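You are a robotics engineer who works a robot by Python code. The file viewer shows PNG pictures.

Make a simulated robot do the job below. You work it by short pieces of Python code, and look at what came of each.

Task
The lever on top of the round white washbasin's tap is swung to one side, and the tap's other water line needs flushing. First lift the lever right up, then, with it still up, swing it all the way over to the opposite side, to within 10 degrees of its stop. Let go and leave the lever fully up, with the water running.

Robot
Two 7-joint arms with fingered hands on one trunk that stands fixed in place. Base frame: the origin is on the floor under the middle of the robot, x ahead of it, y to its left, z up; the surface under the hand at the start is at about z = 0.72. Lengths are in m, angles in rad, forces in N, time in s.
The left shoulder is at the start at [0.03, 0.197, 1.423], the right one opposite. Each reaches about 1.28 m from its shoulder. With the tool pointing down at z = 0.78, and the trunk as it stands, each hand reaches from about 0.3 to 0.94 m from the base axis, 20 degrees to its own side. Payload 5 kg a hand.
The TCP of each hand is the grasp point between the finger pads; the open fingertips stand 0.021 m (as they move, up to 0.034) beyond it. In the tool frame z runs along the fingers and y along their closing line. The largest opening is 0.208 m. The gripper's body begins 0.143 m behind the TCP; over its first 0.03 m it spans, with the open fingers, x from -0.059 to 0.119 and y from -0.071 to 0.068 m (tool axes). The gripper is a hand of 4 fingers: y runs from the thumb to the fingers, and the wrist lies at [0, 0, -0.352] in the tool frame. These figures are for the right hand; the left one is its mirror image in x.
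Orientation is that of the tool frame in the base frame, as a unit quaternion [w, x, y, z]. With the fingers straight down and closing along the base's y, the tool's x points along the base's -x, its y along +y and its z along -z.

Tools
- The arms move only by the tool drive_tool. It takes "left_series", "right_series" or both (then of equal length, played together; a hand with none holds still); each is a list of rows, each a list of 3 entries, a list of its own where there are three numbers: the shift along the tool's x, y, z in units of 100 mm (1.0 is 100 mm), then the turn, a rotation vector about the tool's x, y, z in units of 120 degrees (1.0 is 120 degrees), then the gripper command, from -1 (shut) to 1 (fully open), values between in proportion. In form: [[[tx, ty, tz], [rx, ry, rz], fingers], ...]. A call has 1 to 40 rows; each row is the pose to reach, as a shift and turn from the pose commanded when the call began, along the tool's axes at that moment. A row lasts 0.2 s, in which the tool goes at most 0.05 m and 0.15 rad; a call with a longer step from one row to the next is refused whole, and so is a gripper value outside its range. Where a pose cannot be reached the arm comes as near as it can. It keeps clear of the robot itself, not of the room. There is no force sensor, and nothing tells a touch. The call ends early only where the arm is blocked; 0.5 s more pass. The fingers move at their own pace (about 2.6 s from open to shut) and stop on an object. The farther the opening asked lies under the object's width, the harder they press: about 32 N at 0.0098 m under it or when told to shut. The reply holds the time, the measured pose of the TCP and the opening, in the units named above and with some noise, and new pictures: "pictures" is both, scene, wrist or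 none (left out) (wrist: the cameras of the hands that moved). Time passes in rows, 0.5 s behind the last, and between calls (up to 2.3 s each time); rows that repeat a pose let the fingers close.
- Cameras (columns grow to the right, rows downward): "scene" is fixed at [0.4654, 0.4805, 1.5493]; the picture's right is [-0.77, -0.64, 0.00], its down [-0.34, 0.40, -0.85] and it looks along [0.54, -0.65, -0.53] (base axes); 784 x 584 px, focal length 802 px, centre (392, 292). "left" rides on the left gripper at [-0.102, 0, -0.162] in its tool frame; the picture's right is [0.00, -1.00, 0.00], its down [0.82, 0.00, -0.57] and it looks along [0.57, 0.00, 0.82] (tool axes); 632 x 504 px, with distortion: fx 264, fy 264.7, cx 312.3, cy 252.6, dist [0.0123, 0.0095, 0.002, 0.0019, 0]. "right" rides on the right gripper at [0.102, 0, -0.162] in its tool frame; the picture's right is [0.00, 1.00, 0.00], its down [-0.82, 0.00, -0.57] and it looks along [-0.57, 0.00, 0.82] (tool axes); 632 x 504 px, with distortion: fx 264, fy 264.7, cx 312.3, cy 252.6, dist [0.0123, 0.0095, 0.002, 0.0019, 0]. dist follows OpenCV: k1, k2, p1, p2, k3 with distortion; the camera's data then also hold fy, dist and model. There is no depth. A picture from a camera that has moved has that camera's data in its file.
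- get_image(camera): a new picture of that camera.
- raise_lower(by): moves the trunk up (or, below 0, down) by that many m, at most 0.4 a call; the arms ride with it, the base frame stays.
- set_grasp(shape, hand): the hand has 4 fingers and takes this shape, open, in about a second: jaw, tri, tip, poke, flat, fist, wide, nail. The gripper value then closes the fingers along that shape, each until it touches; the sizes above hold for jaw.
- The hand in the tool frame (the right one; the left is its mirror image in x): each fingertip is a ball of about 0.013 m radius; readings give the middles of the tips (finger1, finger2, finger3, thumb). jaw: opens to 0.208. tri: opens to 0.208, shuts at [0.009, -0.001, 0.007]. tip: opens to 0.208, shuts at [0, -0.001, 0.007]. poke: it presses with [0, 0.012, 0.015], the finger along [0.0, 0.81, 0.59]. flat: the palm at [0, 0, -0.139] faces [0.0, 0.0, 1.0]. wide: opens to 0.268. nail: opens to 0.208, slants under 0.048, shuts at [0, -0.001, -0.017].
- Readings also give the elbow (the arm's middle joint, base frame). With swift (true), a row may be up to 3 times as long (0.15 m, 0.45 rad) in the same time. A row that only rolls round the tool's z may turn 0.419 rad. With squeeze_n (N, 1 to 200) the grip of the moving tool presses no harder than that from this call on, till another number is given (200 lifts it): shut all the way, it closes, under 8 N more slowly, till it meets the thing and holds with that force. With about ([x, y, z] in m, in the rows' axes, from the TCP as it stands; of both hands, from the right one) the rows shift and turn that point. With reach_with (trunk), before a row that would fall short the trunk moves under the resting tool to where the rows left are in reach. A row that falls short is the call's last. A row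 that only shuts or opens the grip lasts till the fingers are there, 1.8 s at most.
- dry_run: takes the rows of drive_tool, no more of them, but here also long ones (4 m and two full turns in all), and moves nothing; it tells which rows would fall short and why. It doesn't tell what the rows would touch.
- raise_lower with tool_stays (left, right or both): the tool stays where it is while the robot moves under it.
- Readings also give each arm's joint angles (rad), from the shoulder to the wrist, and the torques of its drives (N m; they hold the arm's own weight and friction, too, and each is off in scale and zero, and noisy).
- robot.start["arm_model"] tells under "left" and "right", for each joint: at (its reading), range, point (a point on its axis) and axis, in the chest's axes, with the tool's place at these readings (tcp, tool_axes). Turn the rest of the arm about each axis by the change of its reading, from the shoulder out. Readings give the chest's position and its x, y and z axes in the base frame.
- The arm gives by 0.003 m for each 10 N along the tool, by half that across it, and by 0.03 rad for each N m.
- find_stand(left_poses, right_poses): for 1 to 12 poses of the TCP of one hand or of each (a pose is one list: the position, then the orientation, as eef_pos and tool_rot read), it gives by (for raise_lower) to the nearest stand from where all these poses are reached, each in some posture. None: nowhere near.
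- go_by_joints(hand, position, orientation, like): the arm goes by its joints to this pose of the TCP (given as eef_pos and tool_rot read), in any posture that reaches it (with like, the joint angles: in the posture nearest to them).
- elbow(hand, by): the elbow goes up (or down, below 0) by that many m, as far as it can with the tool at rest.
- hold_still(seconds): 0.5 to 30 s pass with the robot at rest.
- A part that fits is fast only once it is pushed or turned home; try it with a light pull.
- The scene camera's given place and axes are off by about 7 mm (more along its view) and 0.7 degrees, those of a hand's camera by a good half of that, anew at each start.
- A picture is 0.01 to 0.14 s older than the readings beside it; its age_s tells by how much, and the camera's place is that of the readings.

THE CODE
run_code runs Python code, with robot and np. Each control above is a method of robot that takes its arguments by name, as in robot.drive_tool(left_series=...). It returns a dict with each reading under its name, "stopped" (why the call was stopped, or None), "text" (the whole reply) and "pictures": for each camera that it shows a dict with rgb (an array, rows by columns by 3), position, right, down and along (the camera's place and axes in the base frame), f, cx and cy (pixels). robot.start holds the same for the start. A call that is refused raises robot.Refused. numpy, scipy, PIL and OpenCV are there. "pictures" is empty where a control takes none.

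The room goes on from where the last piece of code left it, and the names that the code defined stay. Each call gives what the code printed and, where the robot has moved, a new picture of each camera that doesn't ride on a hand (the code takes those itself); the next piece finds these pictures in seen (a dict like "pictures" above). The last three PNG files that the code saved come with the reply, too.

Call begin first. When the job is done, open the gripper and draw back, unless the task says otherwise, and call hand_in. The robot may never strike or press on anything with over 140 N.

Request:
begin()

```text
The code runs in /workdir/runs/start0.
time_s: 0.0
left_eef_pos: [0.7897, 0.2732, 1.2211]
left_tool_rot: [0.0, 0.001, 1.0, 0.0]
left_opening: 0.2078
left_shape: jaw
left_fingertips: [[-0.0369, 0.1164, 0.0082], [-0.0002, 0.1167, 0.0084], [0.0376, 0.1168, 0.0077], [-0.0003, -0.1203, 0.0053]]
left_joint angles: [0.002, 0.7, -0.038, 1.353, -0.367, 1.103, 1.709]
left_joint torques: [-19.55, -46.32, 7.68, -18.18, -0.07, 0.0, 0.04]
left_elbow: [0.3716, 0.3122, 1.7393]
right_eef_pos: [0.7285, -0.3125, 1.163]
right_tool_rot: [0.0, -0.001, 1.0, -0.001]
right_opening: 0.2081
right_shape: jaw
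right_fingertips: [[0.0379, 0.1162, 0.0085], [0.0001, 0.1161, 0.0082], [-0.0371, 0.1159, 0.0084], [0.0003, -0.1194, 0.0061]]
right_joint angles: [-0.007, 0.635, -0.168, 1.581, -0.316, 0.906, -1.504]
right_joint torques: [-29.66, -66.03, 10.25, -21.94, 0.09, 0.7, -0.06]
right_elbow: [0.3472, -0.3263, 1.7591]
trunk travel left (down, up): [-0.275, 0.215]
chest position: [0.0063, -0.0001, 1.4203]
chest axes: [[1.0, 0.0, -0.0046], [0.0, 1.0, 0.0], [0.0046, 0.0, 1.0]]
at 0 s; pictures: scene
```

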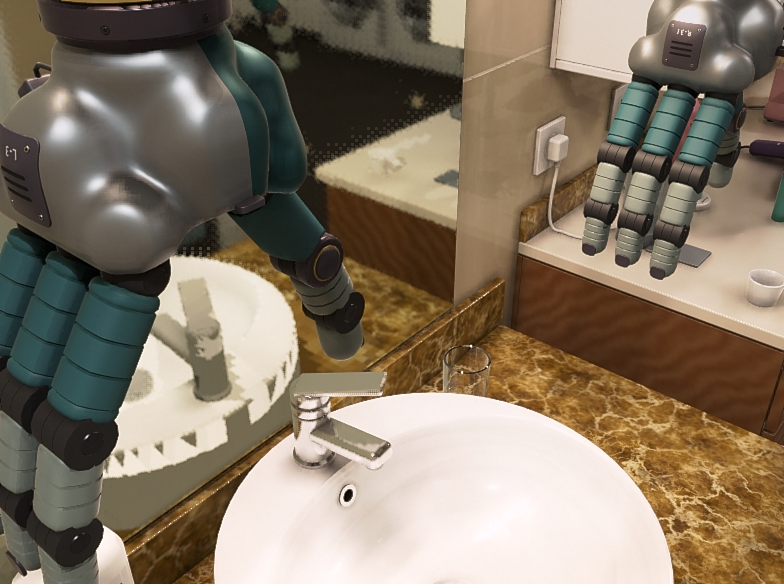

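```python
import numpy as np, cv2, os, json
from PIL import Image
print(robot.start.keys())
print(robot.start['arm_model'])
for cam in ['scene','left','right']:
    r=robot.get_image(camera=cam)
    p=r['pictures'][cam]
    print(cam,{k:v for k,v in p.items() if k!='rgb'})
    Image.fromarray(p['rgb']).resize((p['rgb'].shape[1]*2,p['rgb'].shape[0]*2),Image.BICUBIC).save(f'{cam}0.png')
    globals()['p0_'+cam]=p
print(r['text'])
```

```text
dict_keys(['stopped', 'text', 'time_s', 'left_eef_pos', 'left_tool_rot', 'left_opening', 'left_shape', 'left_fingertips', 'left_joint angles', 'left_joint torques', 'left_elbow', 'right_eef_pos', 'right_tool_rot', 'right_opening', 'right_shape', 'right_fingertips', 'right_joint angles', 'right_joint torques', 'right_elbow', 'trunk travel left (down, up)', 'chest position', 'chest axes', 'pictures', 'arm_model'])
{'left': {'at': [0.00087, 0.69953, -0.0377, 1.35263, -0.36617, 1.1034, 1.7092], 'range': [[-2.25147, 2.25147], [-1.46608, 2.05949], [-2.56563, 2.56563], [0.03491, 2.56563], [-2.86234, 2.86234], [-2.00713, 2.00713], [-3.00197, 3.00197]], 'point': [[0.0242, 0.1359, -0.1654], [0.0234, 0.1969, 0.0018], [0.1153, 0.2347, 0.1054], [0.3629, 0.3148, 0.3206], [0.5082, 0.3101, 0.294], [0.7748, 0.2731, 0.1609], [0.7754, 0.2731, 0.0909]], 'axis': [[-0.0043, 0.3429, 0.9394], [0.0007, 0.9394, -0.3429], [-0.6405, -0.2629, -0.7215], [-0.0283, 0.947, -0.32], [-0.8879, 0.1232, 0.4433], [0.138, 0.9904, 0.0011], [-0.0082, 0.0001, 1.0]], 'slides': [False, False, False, False, False, False, False], 'tcp': [0.7777, 0.2731, -0.1912], 'tool_axes': [[-1.0, 0.0, -0.0082], [0.0, 1.0, -0.0001], [0.0082, -0.0001, -1.0]]}, 'right': {'at': [-0.00663, 0.63582, -0.16755, 1.58197, -0.31625, 0.906, -1.50465], 'range': [[-2.25147, 2.25147], [-1.46608, 2.05949], [-2.56563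, 2.56563], [0.03491, 2.56563], [-2.86234, 2.86234], [-2.00713, 2.00713], [-3.00197, 3.00197]], 'point': [[0.0242, -0.1358, -0.1654], [0.0234, -0.1968, 0.0018], [0.1081, -0.2359, 0.1109], [0.3402, -0.3249, 0.3394], [0.4777, -0.3293, 0.2857], [0.7151, -0.3136, 0.1024], [0.7157, -0.3136, 0.0324]], 'axis': [[0.0043, 0.3429, -0.9394], [-0.0082, 0.9394, 0.3428], [0.5904, -0.2722, 0.7599], [0.1265, 0.961, 0.246], [0.7905, 0.0521, -0.6102], [-0.0662, 0.9978, -0.0005], [0.0084, 0.0001, -1.0]], 'slides': [False, False, False, False, False, False, False], 'tcp': [0.7181, -0.3136, -0.2497], 'tool_axes': [[-1.0, -0.0001, -0.0084], [-0.0001, 1.0, 0.0001], [0.0084, 0.0001, -1.0]]}}
scene {'position': array([0.4654, 0.4805, 1.5493]), 'right': array([-0.7678, -0.6407,  0.    ]), 'down': array([-0.3372,  0.4041, -0.8503]), 'along': array([ 0.5448, -0.6529, -0.5263]), 'f': 802.3, 'cx': 392.0, 'cy': 292.0, 'age_s': 0.09}
left {'position': array([0.8906, 0.274 , 1.3834]), 'right': array([ 0.0048, -1.    ,  0.0022]), 'down': array([-0.821 , -0.0026,  0.571 ]), 'along': array([-0.5709, -0.0046, -0.821 ]), 'f': 264.0, 'cx': 312.3, 'cy': 252.6, 'fy': 264.7, 'dist': array([0.0123, 0.0095, 0.002 , 0.0019, 0.    ]), 'model': 'radial', 'age_s': 0.106}
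right {'position': array([ 0.626 , -0.3138,  1.3244]), 'right': array([0.0057, 1.    , 0.0013]), 'down': array([ 0.8215, -0.0054,  0.5703]), 'along': array([ 0.5703, -0.0022, -0.8215]), 'f': 264.0, 'cx': 312.3, 'cy': 252.6, 'fy': 264.7, 'dist': array([0.0123, 0.0095, 0.002 , 0.0019, 0.    ]), 'model': 'radial', 'age_s': 0.1}
taken
at 0 s; pictures: scene0.png, left0.png, right0.png
```

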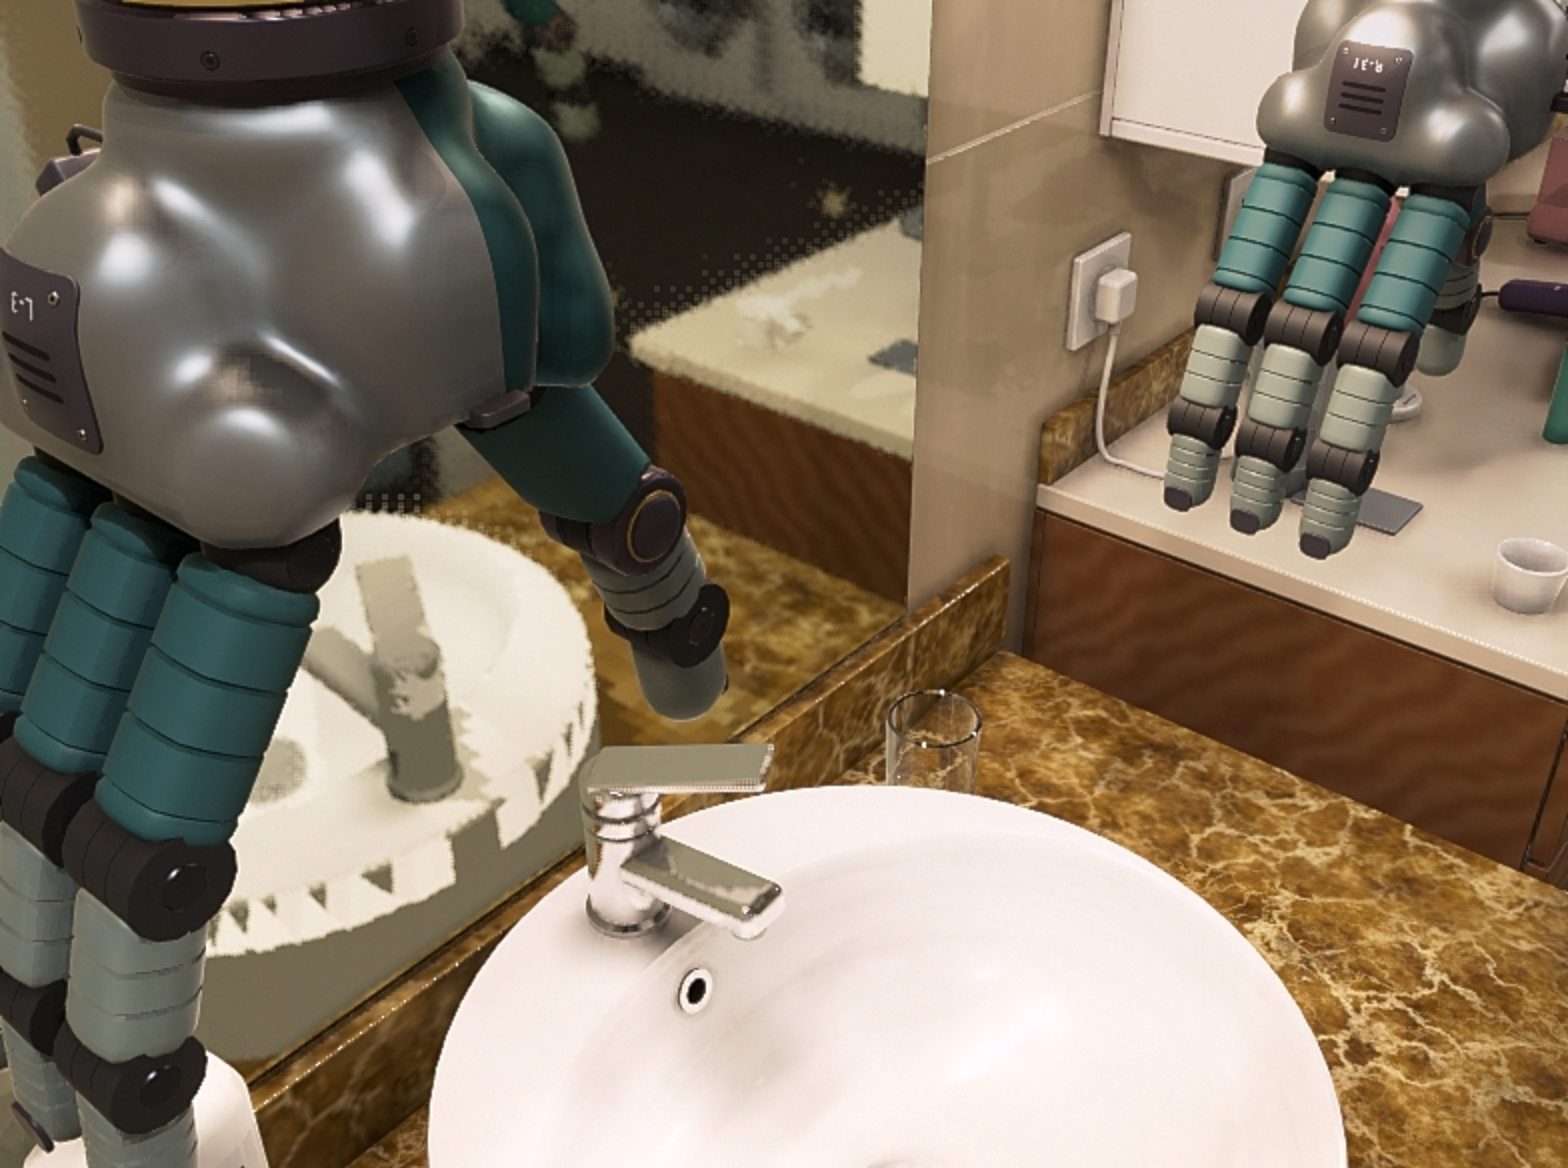

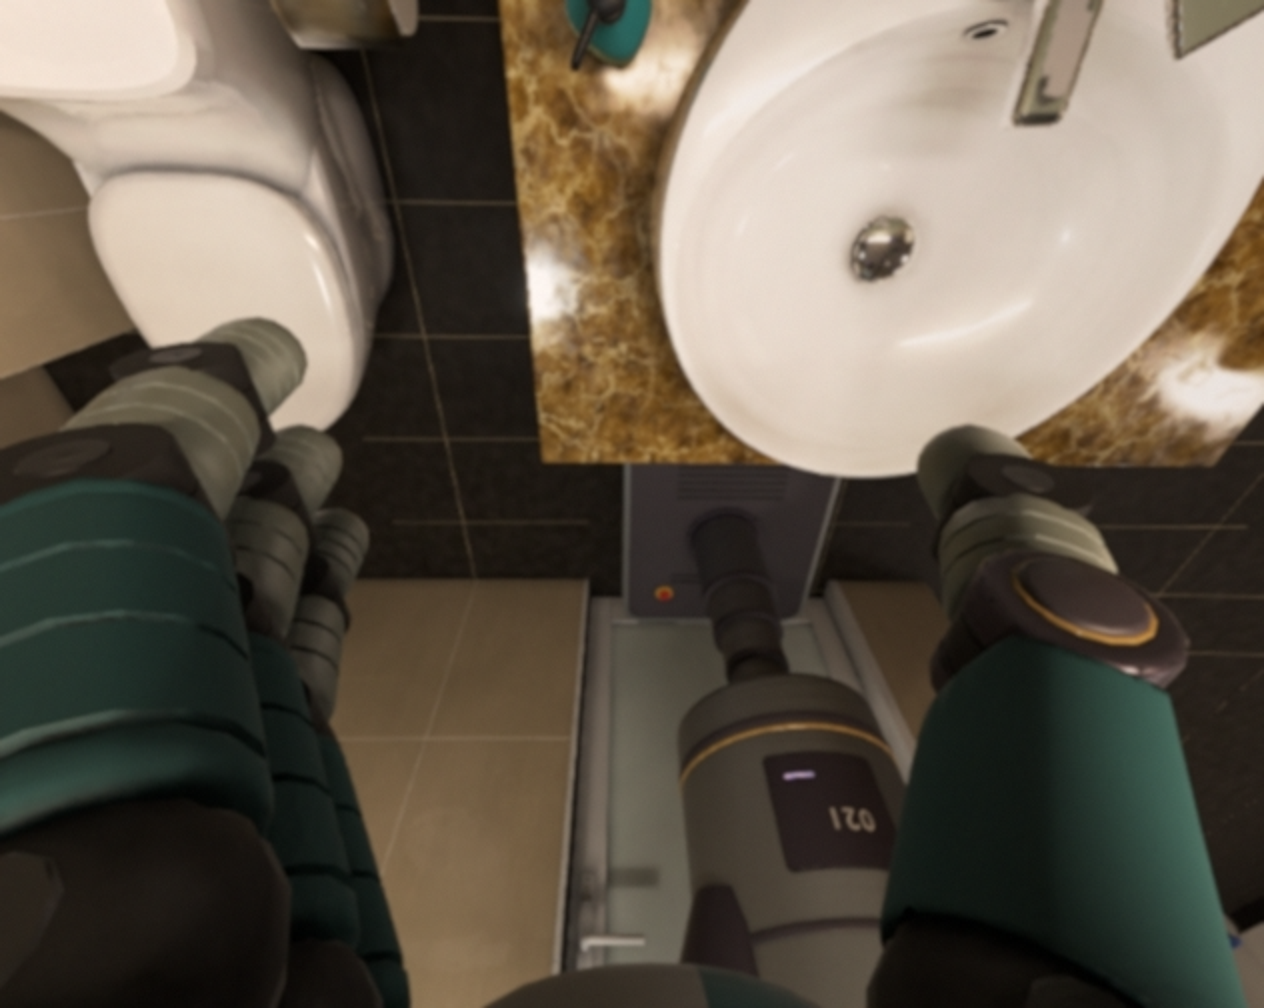

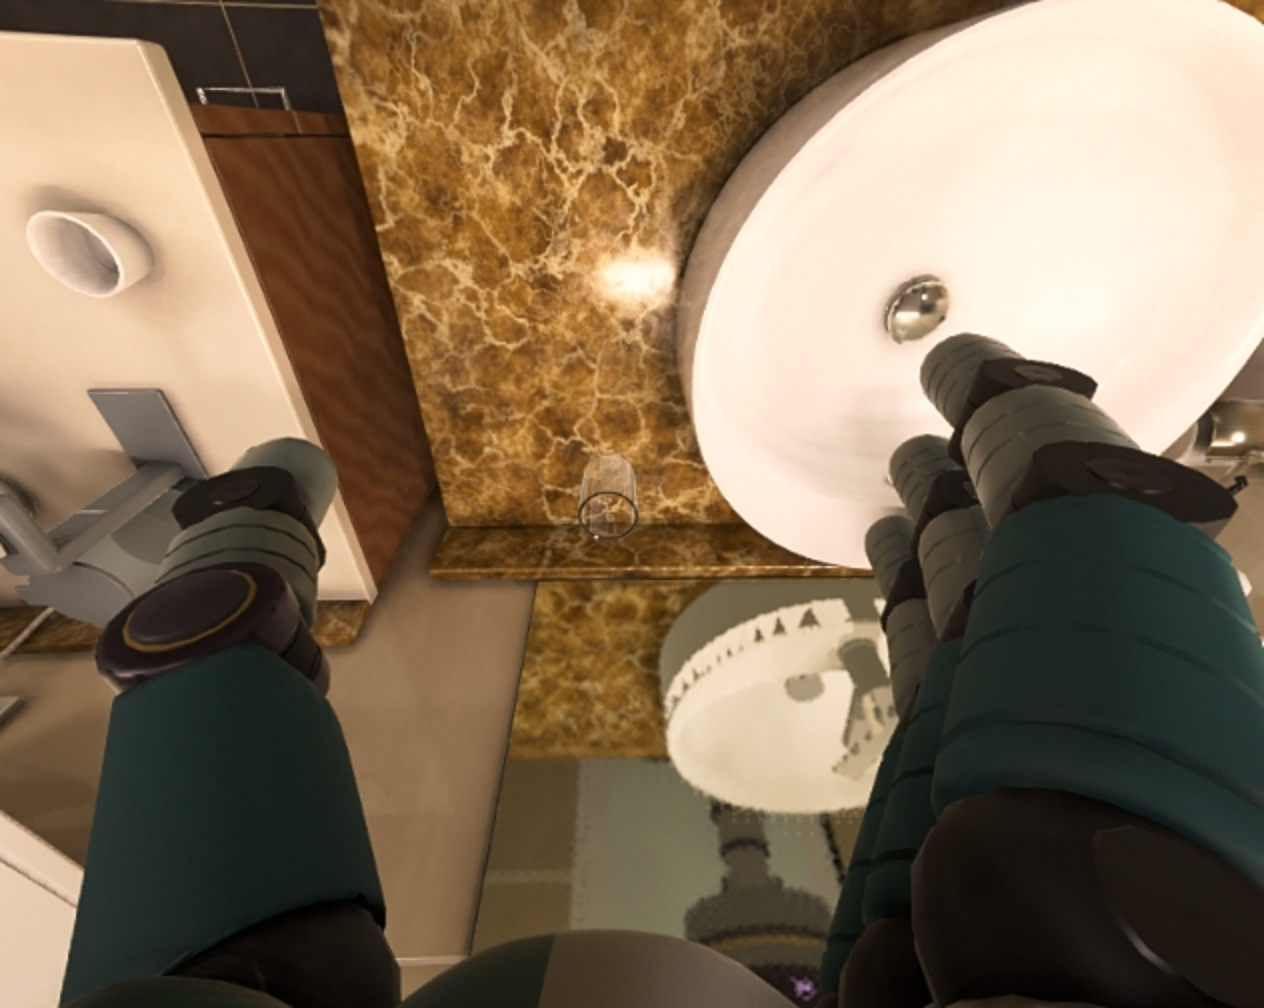

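```python
from scipy.spatial.transform import Rotation as Rot
np.set_printoptions(precision=4,suppress=True)
def Kd(p):
    K=np.array([[p['f'],0,p['cx']],[0,p.get('fy',p['f']),p['cy']],[0,0,1.]])
    return K,np.array(p.get('dist',np.zeros(5)),float)
def ray(p,uv):
    K,d=Kd(p)
    n=cv2.undistortPoints(np.array([[uv]],float),K,d)[0,0]
    v=n[0]*p['right']+n[1]*p['down']+p['along']
    return np.array(p['position']),v/np.linalg.norm(v)
def proj(p,X):
    K,d=Kd(p)
    X=np.atleast_2d(X)-p['position']
    Rm=np.array([p['right'],p['down'],p['along']])
    c=X@Rm.T
    uv,_=cv2.projectPoints(c,np.zeros(3),np.zeros(3),K,d)
    return uv[:,0]
def tri(*obs):
    A=np.zeros((3,3));b=np.zeros(3);rs=[]
    for p,uv in obs:
        o,v=ray(p,uv);M=np.eye(3)-np.outer(v,v);A+=M;b+=M@o;rs.append((o,M))
    X=np.linalg.solve(A,b)
    return X,[round(float(np.linalg.norm(M@(X-o))),4) for o,M in rs]
def onz(p,uv,z):
    o,v=ray(p,uv);return o+v*(z-o[2])/v[2]
def crop(p,box,s,name,grid=True):
    im=Image.fromarray(p['rgb']).crop(box).resize(((box[2]-box[0])*s,(box[3]-box[1])*s),Image.BICUBIC)
    a=np.array(im).copy()
    if grid:
        st=10 if s>=6 else 20
        for x in range((box[0]//st+1)*st,box[2],st):
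            X=int((x-box[0]+.5)*s);cv2.line(a,(X,0),(X,8),(255,0,0),1);cv2.putText(a,str(x),(X-12,20),0,0.4,(255,0,0),1)
        for y in range((box[1]//st+1)*st,box[3],st):
            Y=int((y-box[1]+.5)*s);cv2.line(a,(0,Y),(8,Y),(255,0,0),1);cv2.putText(a,str(y),(10,Y+4),0,0.4,(255,0,0),1)
    Image.fromarray(a).save(name)
print('lever tip',tri((p0_scene,(385,374)),(p0_left,(590,28))))
print('spout tip',tri((p0_scene,(381,453)),(p0_left,(519,60))))
print('overflow',tri((p0_scene,(347,495)),(p0_left,(492,16))))
print('glass top',tri((p0_scene,(467,357)),(p0_right,(304,257))))
print('drain',tri((p0_left,(441,124)),(p0_right,(458,155))))
print('splash corner',tri((p0_scene,(502,280)),(p0_right,(216,286))))
crop(p0_scene,(270,350,420,490),8,'c1.png')
```

```text
lever tip (array([ 0.9182, -0.0365,  1.0077]), [0.0134, 0.0134])
spout tip (array([ 0.8961, -0.012 ,  0.9329]), [0.0044, 0.0044])
overflow (array([ 0.9511, -0.0096,  0.8329]), [0.0063, 0.0063])
glass top (array([ 0.9919, -0.3343,  0.831 ]), [0.0091, 0.0091])
drain (array([ 0.7849, -0.0076,  0.7434]), [0.0058, 0.0058])
splash corner (array([ 1.0788, -0.5588,  0.8295]), [0.0073, 0.0073])
at 0 s; pictures: c1.png
```

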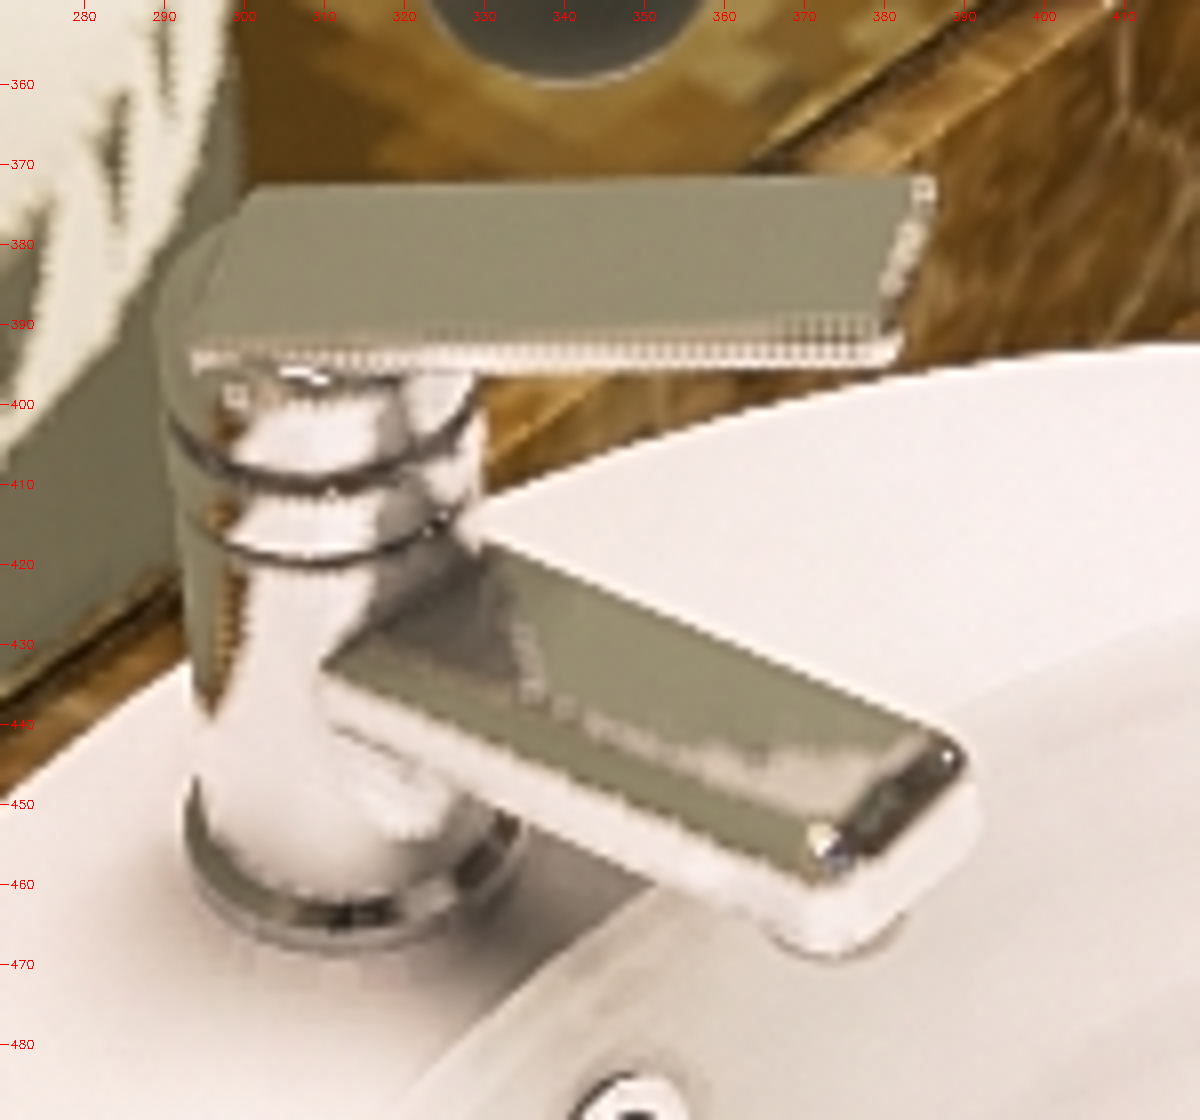

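```python
def q2R(q): return Rot.from_quat([q[1],q[2],q[3],q[0]]).as_matrix()
def R2q(R):
    q=Rot.from_matrix(R).as_quat();return [float(q[3]),float(q[0]),float(q[1]),float(q[2])]
cmd={h:[np.array(robot.start[h+'_eef_pos']),q2R(robot.start[h+'_tool_rot']),1.0] for h in ['left','right']}
last=robot.start
def rows_for(h,poses):
    p0,R0,_=cmd[h]
    return [[list(map(float,R0.T@(p-p0)/0.1)),list(map(float,Rot.from_matrix(R0.T@R).as_rotvec()/np.radians(120))),float(g)] for p,R,g in poses]
def interp(a,b,step=0.03,astep=0.1):
    pa,Ra,ga=a;pb,Rb,gb=b
    rv=Rot.from_matrix(Ra.T@Rb).as_rotvec()
    n=int(max(1,np.ceil(np.linalg.norm(pb-pa)/step),np.ceil(np.linalg.norm(rv)/astep)))
    return [(pa+(pb-pa)*k/n,Ra@Rot.from_rotvec(rv*k/n).as_matrix(),gb) for k in range(1,n+1)]
def report(h,r):
    p=np.array(r[h+'_eef_pos']);R=q2R(r[h+'_tool_rot'])
    print(h,'t',r['time_s'],'pos',p,'err mm',np.round((p-cmd[h][0])*1000,1),'rot err deg',np.round(np.degrees(Rot.from_matrix(R@cmd[h][1].T).as_rotvec()),2),'open',r[h+'_opening'],'stopped',r['stopped'])
def play(h,poses,quiet=False,**kw):
    global last
    for i in range(0,len(poses),40):
        ch=poses[i:i+40]
        r=robot.drive_tool(**{h+'_series':rows_for(h,ch)},**kw)
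        last=r
        cmd[h]=[ch[-1][0].copy(),ch[-1][1].copy(),ch[-1][2]]
        if not quiet or r['stopped']: report(h,r)
        if r['stopped']:
            print(r['text']);resync(h,r);break
    return r
def resync(h,r):
    cmd[h][0]=np.array(r[h+'_eef_pos']);cmd[h][1]=q2R(r[h+'_tool_rot'])
def move(h,p=None,R=None,g=None,step=0.03,astep=0.1,**kw):
    b=(cmd[h][0] if p is None else np.array(p,float),cmd[h][1] if R is None else R,cmd[h][2] if g is None else g)
    return play(h,interp(cmd[h],b,step,astep),**kw)
def dry(h,poses):
    return robot.dry_run(**{h+'_series':rows_for(h,poses)})['text']
def snap(cam,name=None,s=2):
    p=robot.get_image(camera=cam)['pictures'][cam]
    if name: Image.fromarray(p['rgb']).resize((p['rgb'].shape[1]*s,p['rgb'].shape[0]*s),Image.BICUBIC).save(name)
    return p
Rdown=np.diag([-1.,1,-1])
def Rz(d): return Rot.from_euler('z',d,degrees=True).as_matrix()
def Ry(d): return Rot.from_euler('y',d,degrees=True).as_matrix()
def Rx(d): return Rot.from_euler('x',d,degrees=True).as_matrix()
move('left',[0.76,0.42,1.24])
move('right',[0.82,-0.04,1.14],Rdown)
pA=snap('right','rA.png')
print(last['text'])
```

```text
left t 2.5 pos [0.7569 0.4182 1.2407] err mm [-3.1 -1.8  0.7] rot err deg [0. 0. 0.] open 0.2078 stopped None
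right t 5.7 pos [ 0.8187 -0.0401  1.1416] err mm [-1.3 -0.1  1.6] rot err deg [-0.11 -0.    0.11] open 0.2081 stopped None
time_s: 5.7
left_eef_pos: [0.757, 0.4202, 1.2416]
left_tool_rot: [0.0, 0.001, 1.0, -0.001]
left_opening: 0.2078
left_shape: jaw
left_fingertips: [[-0.0369, 0.1164, 0.0082], [-0.0002, 0.1167, 0.0084], [0.0376, 0.1168, 0.0077], [-0.0003, -0.1203, 0.0053]]
left_joint angles: [0.159, 0.613, -0.07, 1.344, -0.333, 1.129, 1.492]
left_joint torques: [-18.9, -45.77, 7.14, -18.11, -0.2, -0.1, 0.11]
left_elbow: [0.3368, 0.3719, 1.7487]
right_eef_pos: [0.8187, -0.0401, 1.1416]
right_tool_rot: [0.0, -0.001, 1.0, -0.001]
right_opening: 0.2081
right_shape: jaw
right_fingertips: [[0.0379, 0.1162, 0.0085], [0.0001, 0.1161, 0.0082], [-0.0371, 0.1159, 0.0084], [0.0003, -0.1194, 0.0061]]
right_joint angles: [-0.286, 0.96, -0.126, 1.232, -0.279, 1.042, -1.21]
right_joint torques: [-32.36, -78.51, 9.76, -22.42, 0.12, 0.4, -0.13]
right_elbow: [0.4296, -0.1735, 1.6854]
right joints allow a turn about the tool's z of: [4.887, -2.094]
trunk travel left (down, up): [-0.275, 0.215]
chest position: [0.0054, 0.0016, 1.421]
chest axes: [[1.0, 0.0001, -0.0047], [-0.0001, 1.0, -0.0012], [0.0047, 0.0012, 1.0]]
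at 6 s; pictures: scene, rA.png
```

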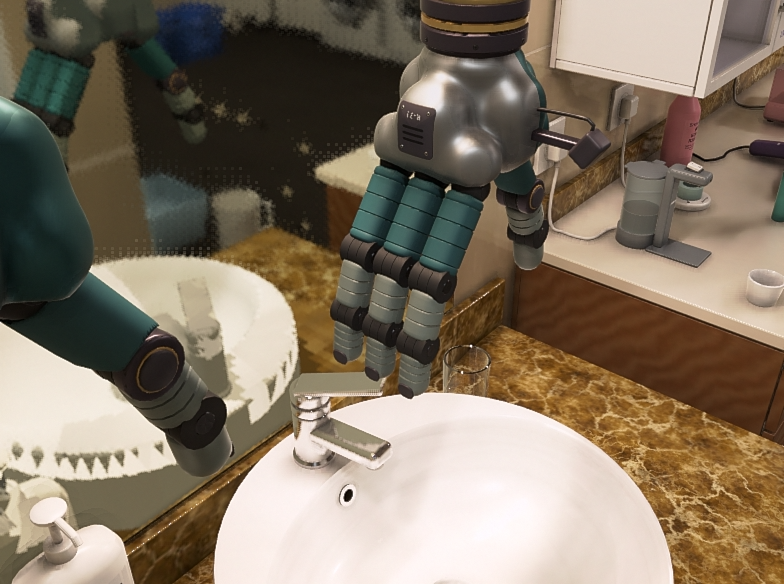

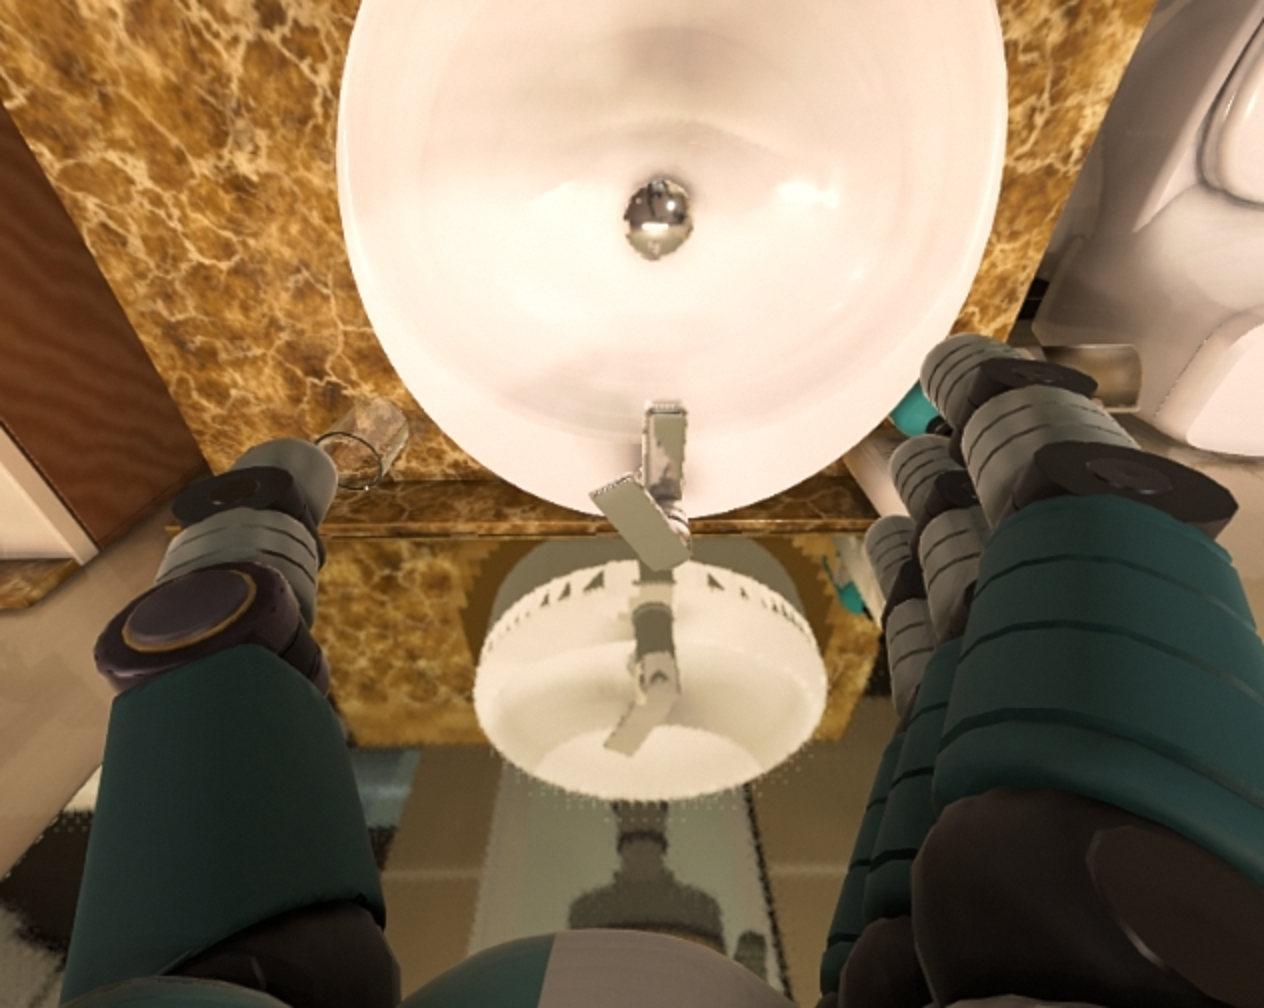

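```python
crop(pA,(280,190,360,295),10,'c1.png')
crop(p0_left,(490,0,632,80),8,'c2.png')
for n,a,b in [('tip R corner',(385.5,372.5),(295,246.5)),('tip L corner',(381,391),(317,237.5)),('spout R',(389,443),(323,201)),('spout L',(373,457),(342.5,201))]:
    print(n,tri((p0_scene,a),(pA,b)))
```

```text
tip R corner (array([ 0.9227, -0.0624,  1.0004]), [0.0054, 0.0054])
tip L corner (array([ 0.9047, -0.0322,  1.0034]), [0.004, 0.004])
spout R (array([ 0.8802, -0.0215,  0.9489]), [0.0076, 0.0076])
spout L (array([0.8795, 0.0065, 0.9494]), [0.0071, 0.0071])
at 6 s; pictures: c1.png, c2.png
```

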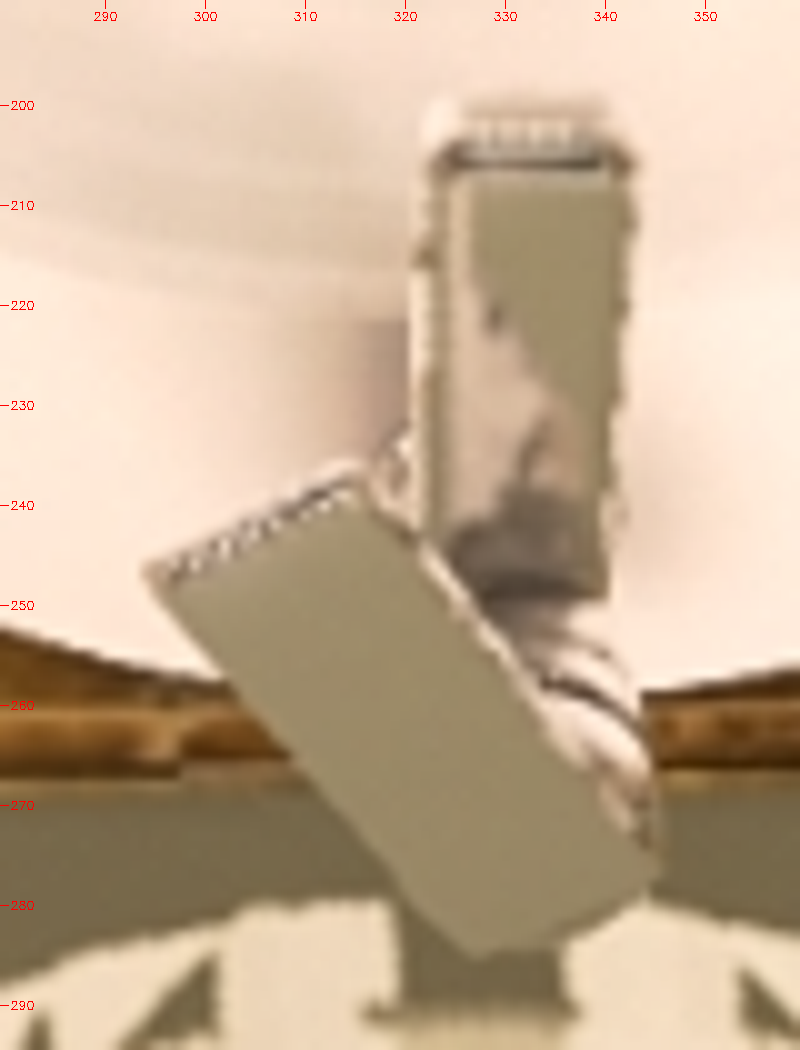

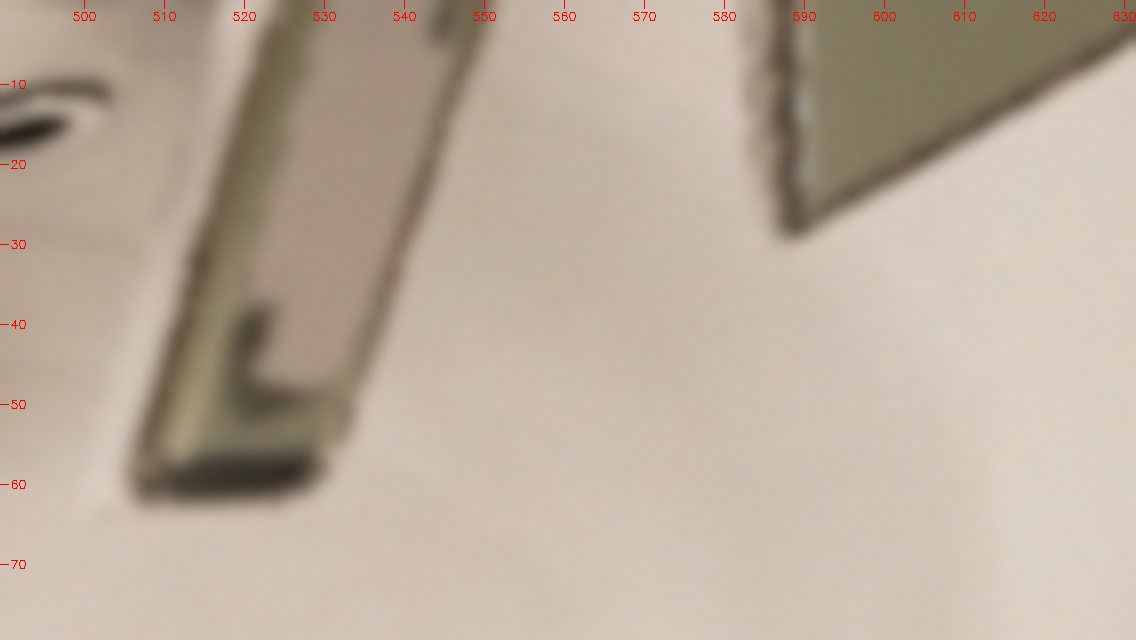

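```python
def Rt(yaw,pitch,roll=0):  # pitch: forward tilt from straight down
    return Rz(yaw)@Ry(-pitch)@Rdown@Rz(roll)
print(Rt(0,30))
views={'A':pA}
for n,p,R in [('B',[0.87,-0.14,1.10],Rt(30,15)),('C',[0.84,-0.03,1.07],Rt(0,45)),('D',[0.87,0.04,1.10],Rt(-25,20))]:
    print(dry('right',interp(cmd['right'],(np.array(p),R,1.0))))
    move('right',p,R)
    robot.hold_still(seconds=0.5)
    views[n]=snap('right',f'r{n}.png')
```

```text
[[-0.866  0.     0.5  ]
 [ 0.     1.     0.   ]
 [-0.5    0.    -0.866]]
every row is in reach
right fingertips at the last pose, as now bent (base frame): [[0.783, -0.057, 1.084], [0.814, -0.039, 1.093], [0.845, -0.022, 1.103], [0.93, -0.244, 1.096]]
right t 8.0 pos [ 0.8685 -0.1393  1.1008] err mm [-1.5  0.7  0.8] rot err deg [ 0.14  0.05 -0.06] open 0.2081 stopped None
every row is in reach
right fingertips at the last pose, as now bent (base frame): [[0.82, 0.085, 1.04], [0.846, 0.085, 1.066], [0.872, 0.085, 1.092], [0.844, -0.15, 1.068]]
right t 10.6 pos [ 0.8406 -0.0314  1.0726] err mm [ 0.6 -1.4  2.6] rot err deg [ 0.13 -0.03 -0.32] open 0.2081 stopped None
every row is in reach
right fingertips at the last pose, as now bent (base frame): [[0.891, 0.158, 1.081], [0.922, 0.144, 1.094], [0.954, 0.129, 1.107], [0.821, -0.07, 1.096]]
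right t 13.4 pos [0.8697 0.0401 1.1009] err mm [-0.3  0.1  0.9] rot err deg [-0.06 -0.05 -0.  ] open 0.2081 stopped None
at 14 s; pictures: scene, rB.png, rC.png, rD.png
```

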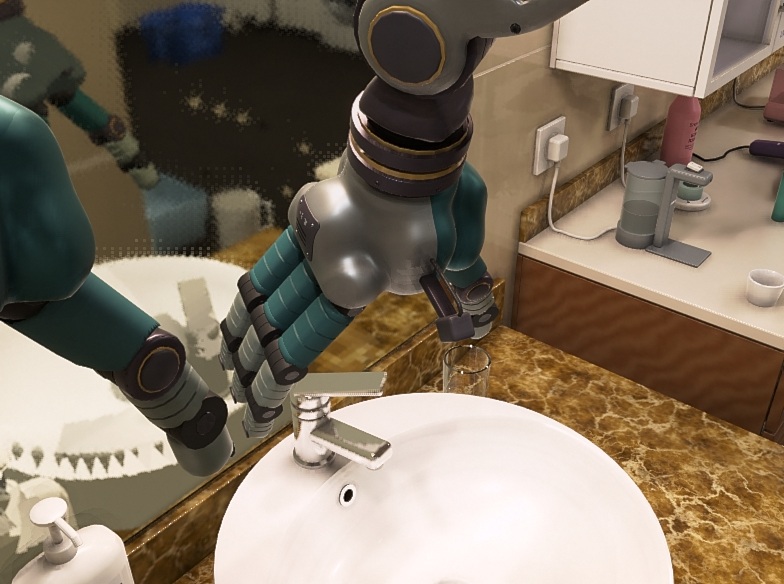

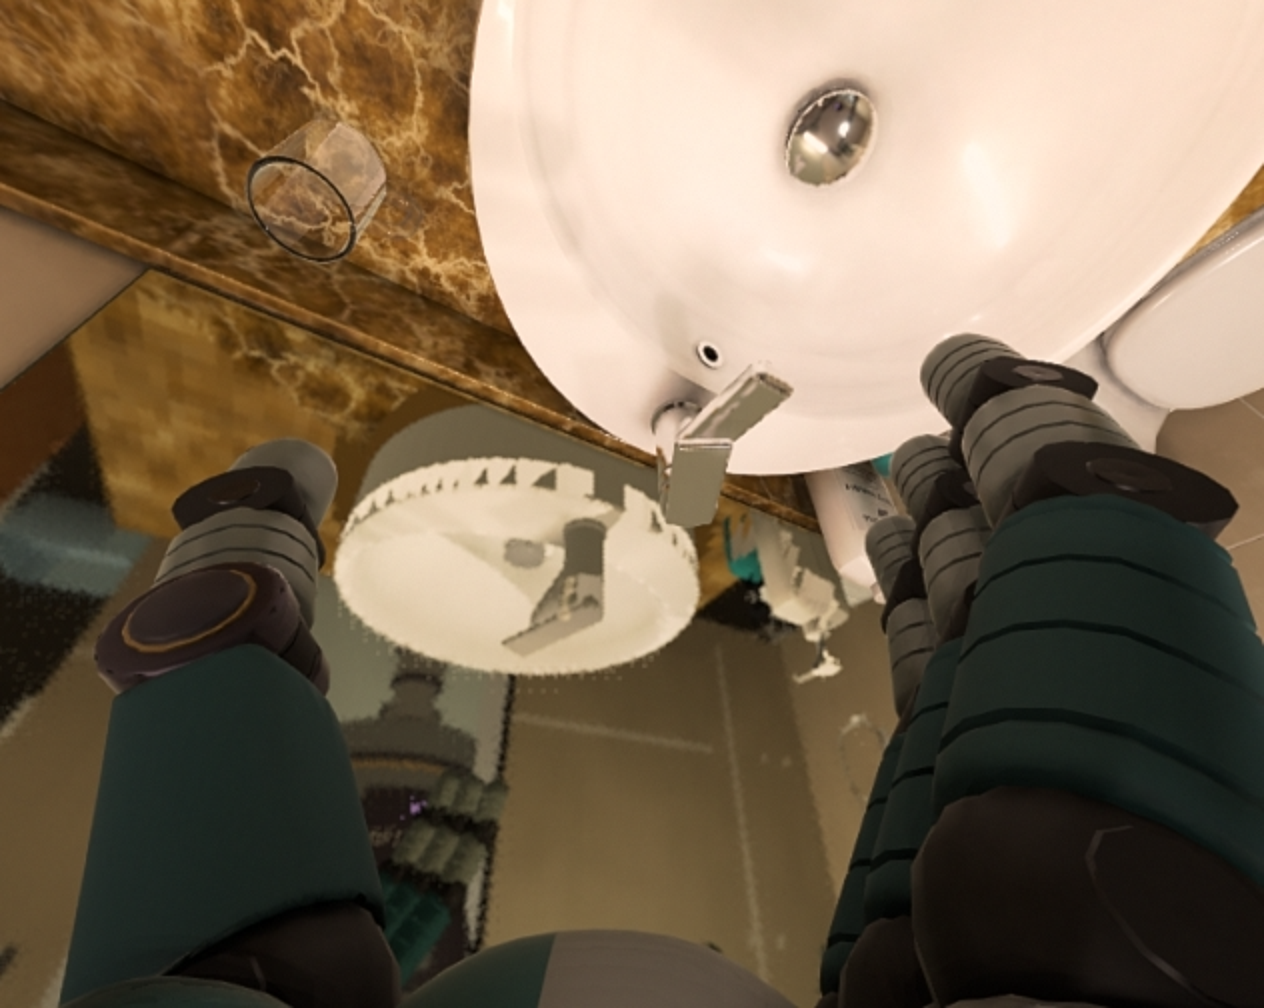

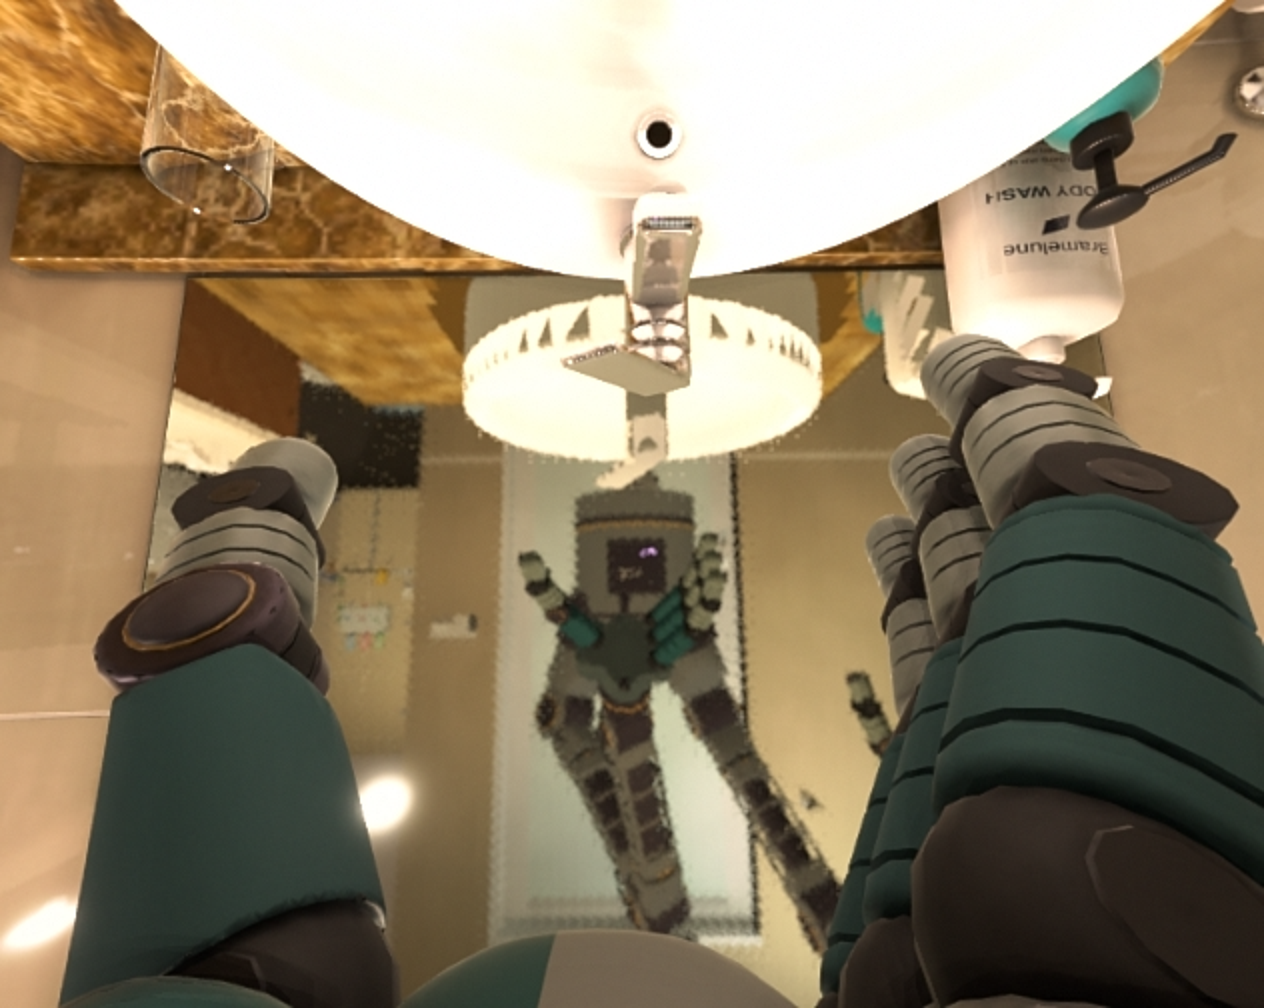

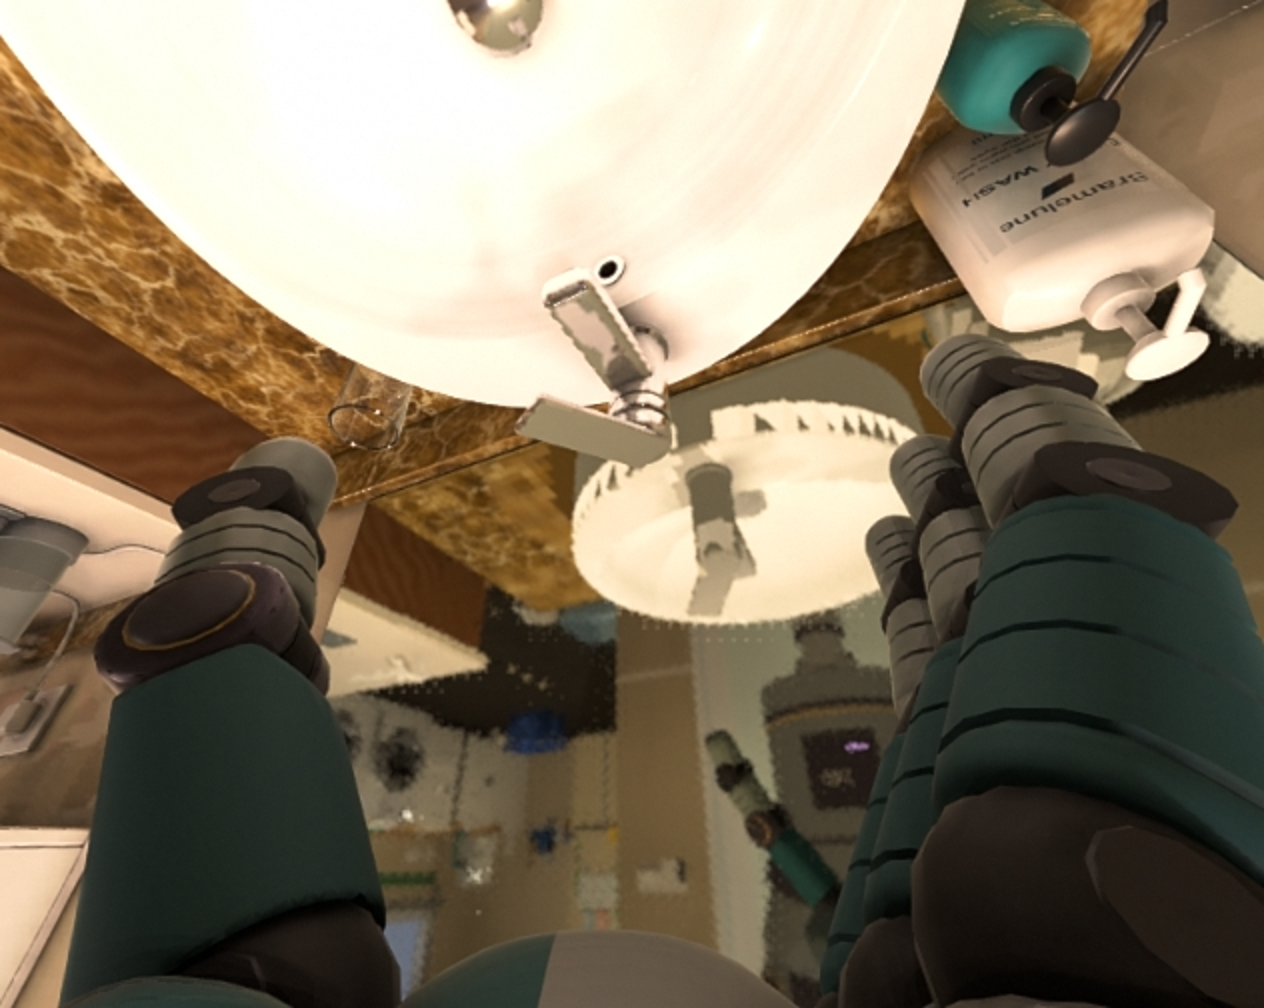

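```python
crop(views['B'],(315,160,410,275),9,'c1.png')
crop(views['C'],(270,50,365,210),7,'c2.png')
crop(views['D'],(250,120,350,245),9,'c3.png')
```

```text
at 14 s; pictures: c1.png, c2.png, c3.png
```

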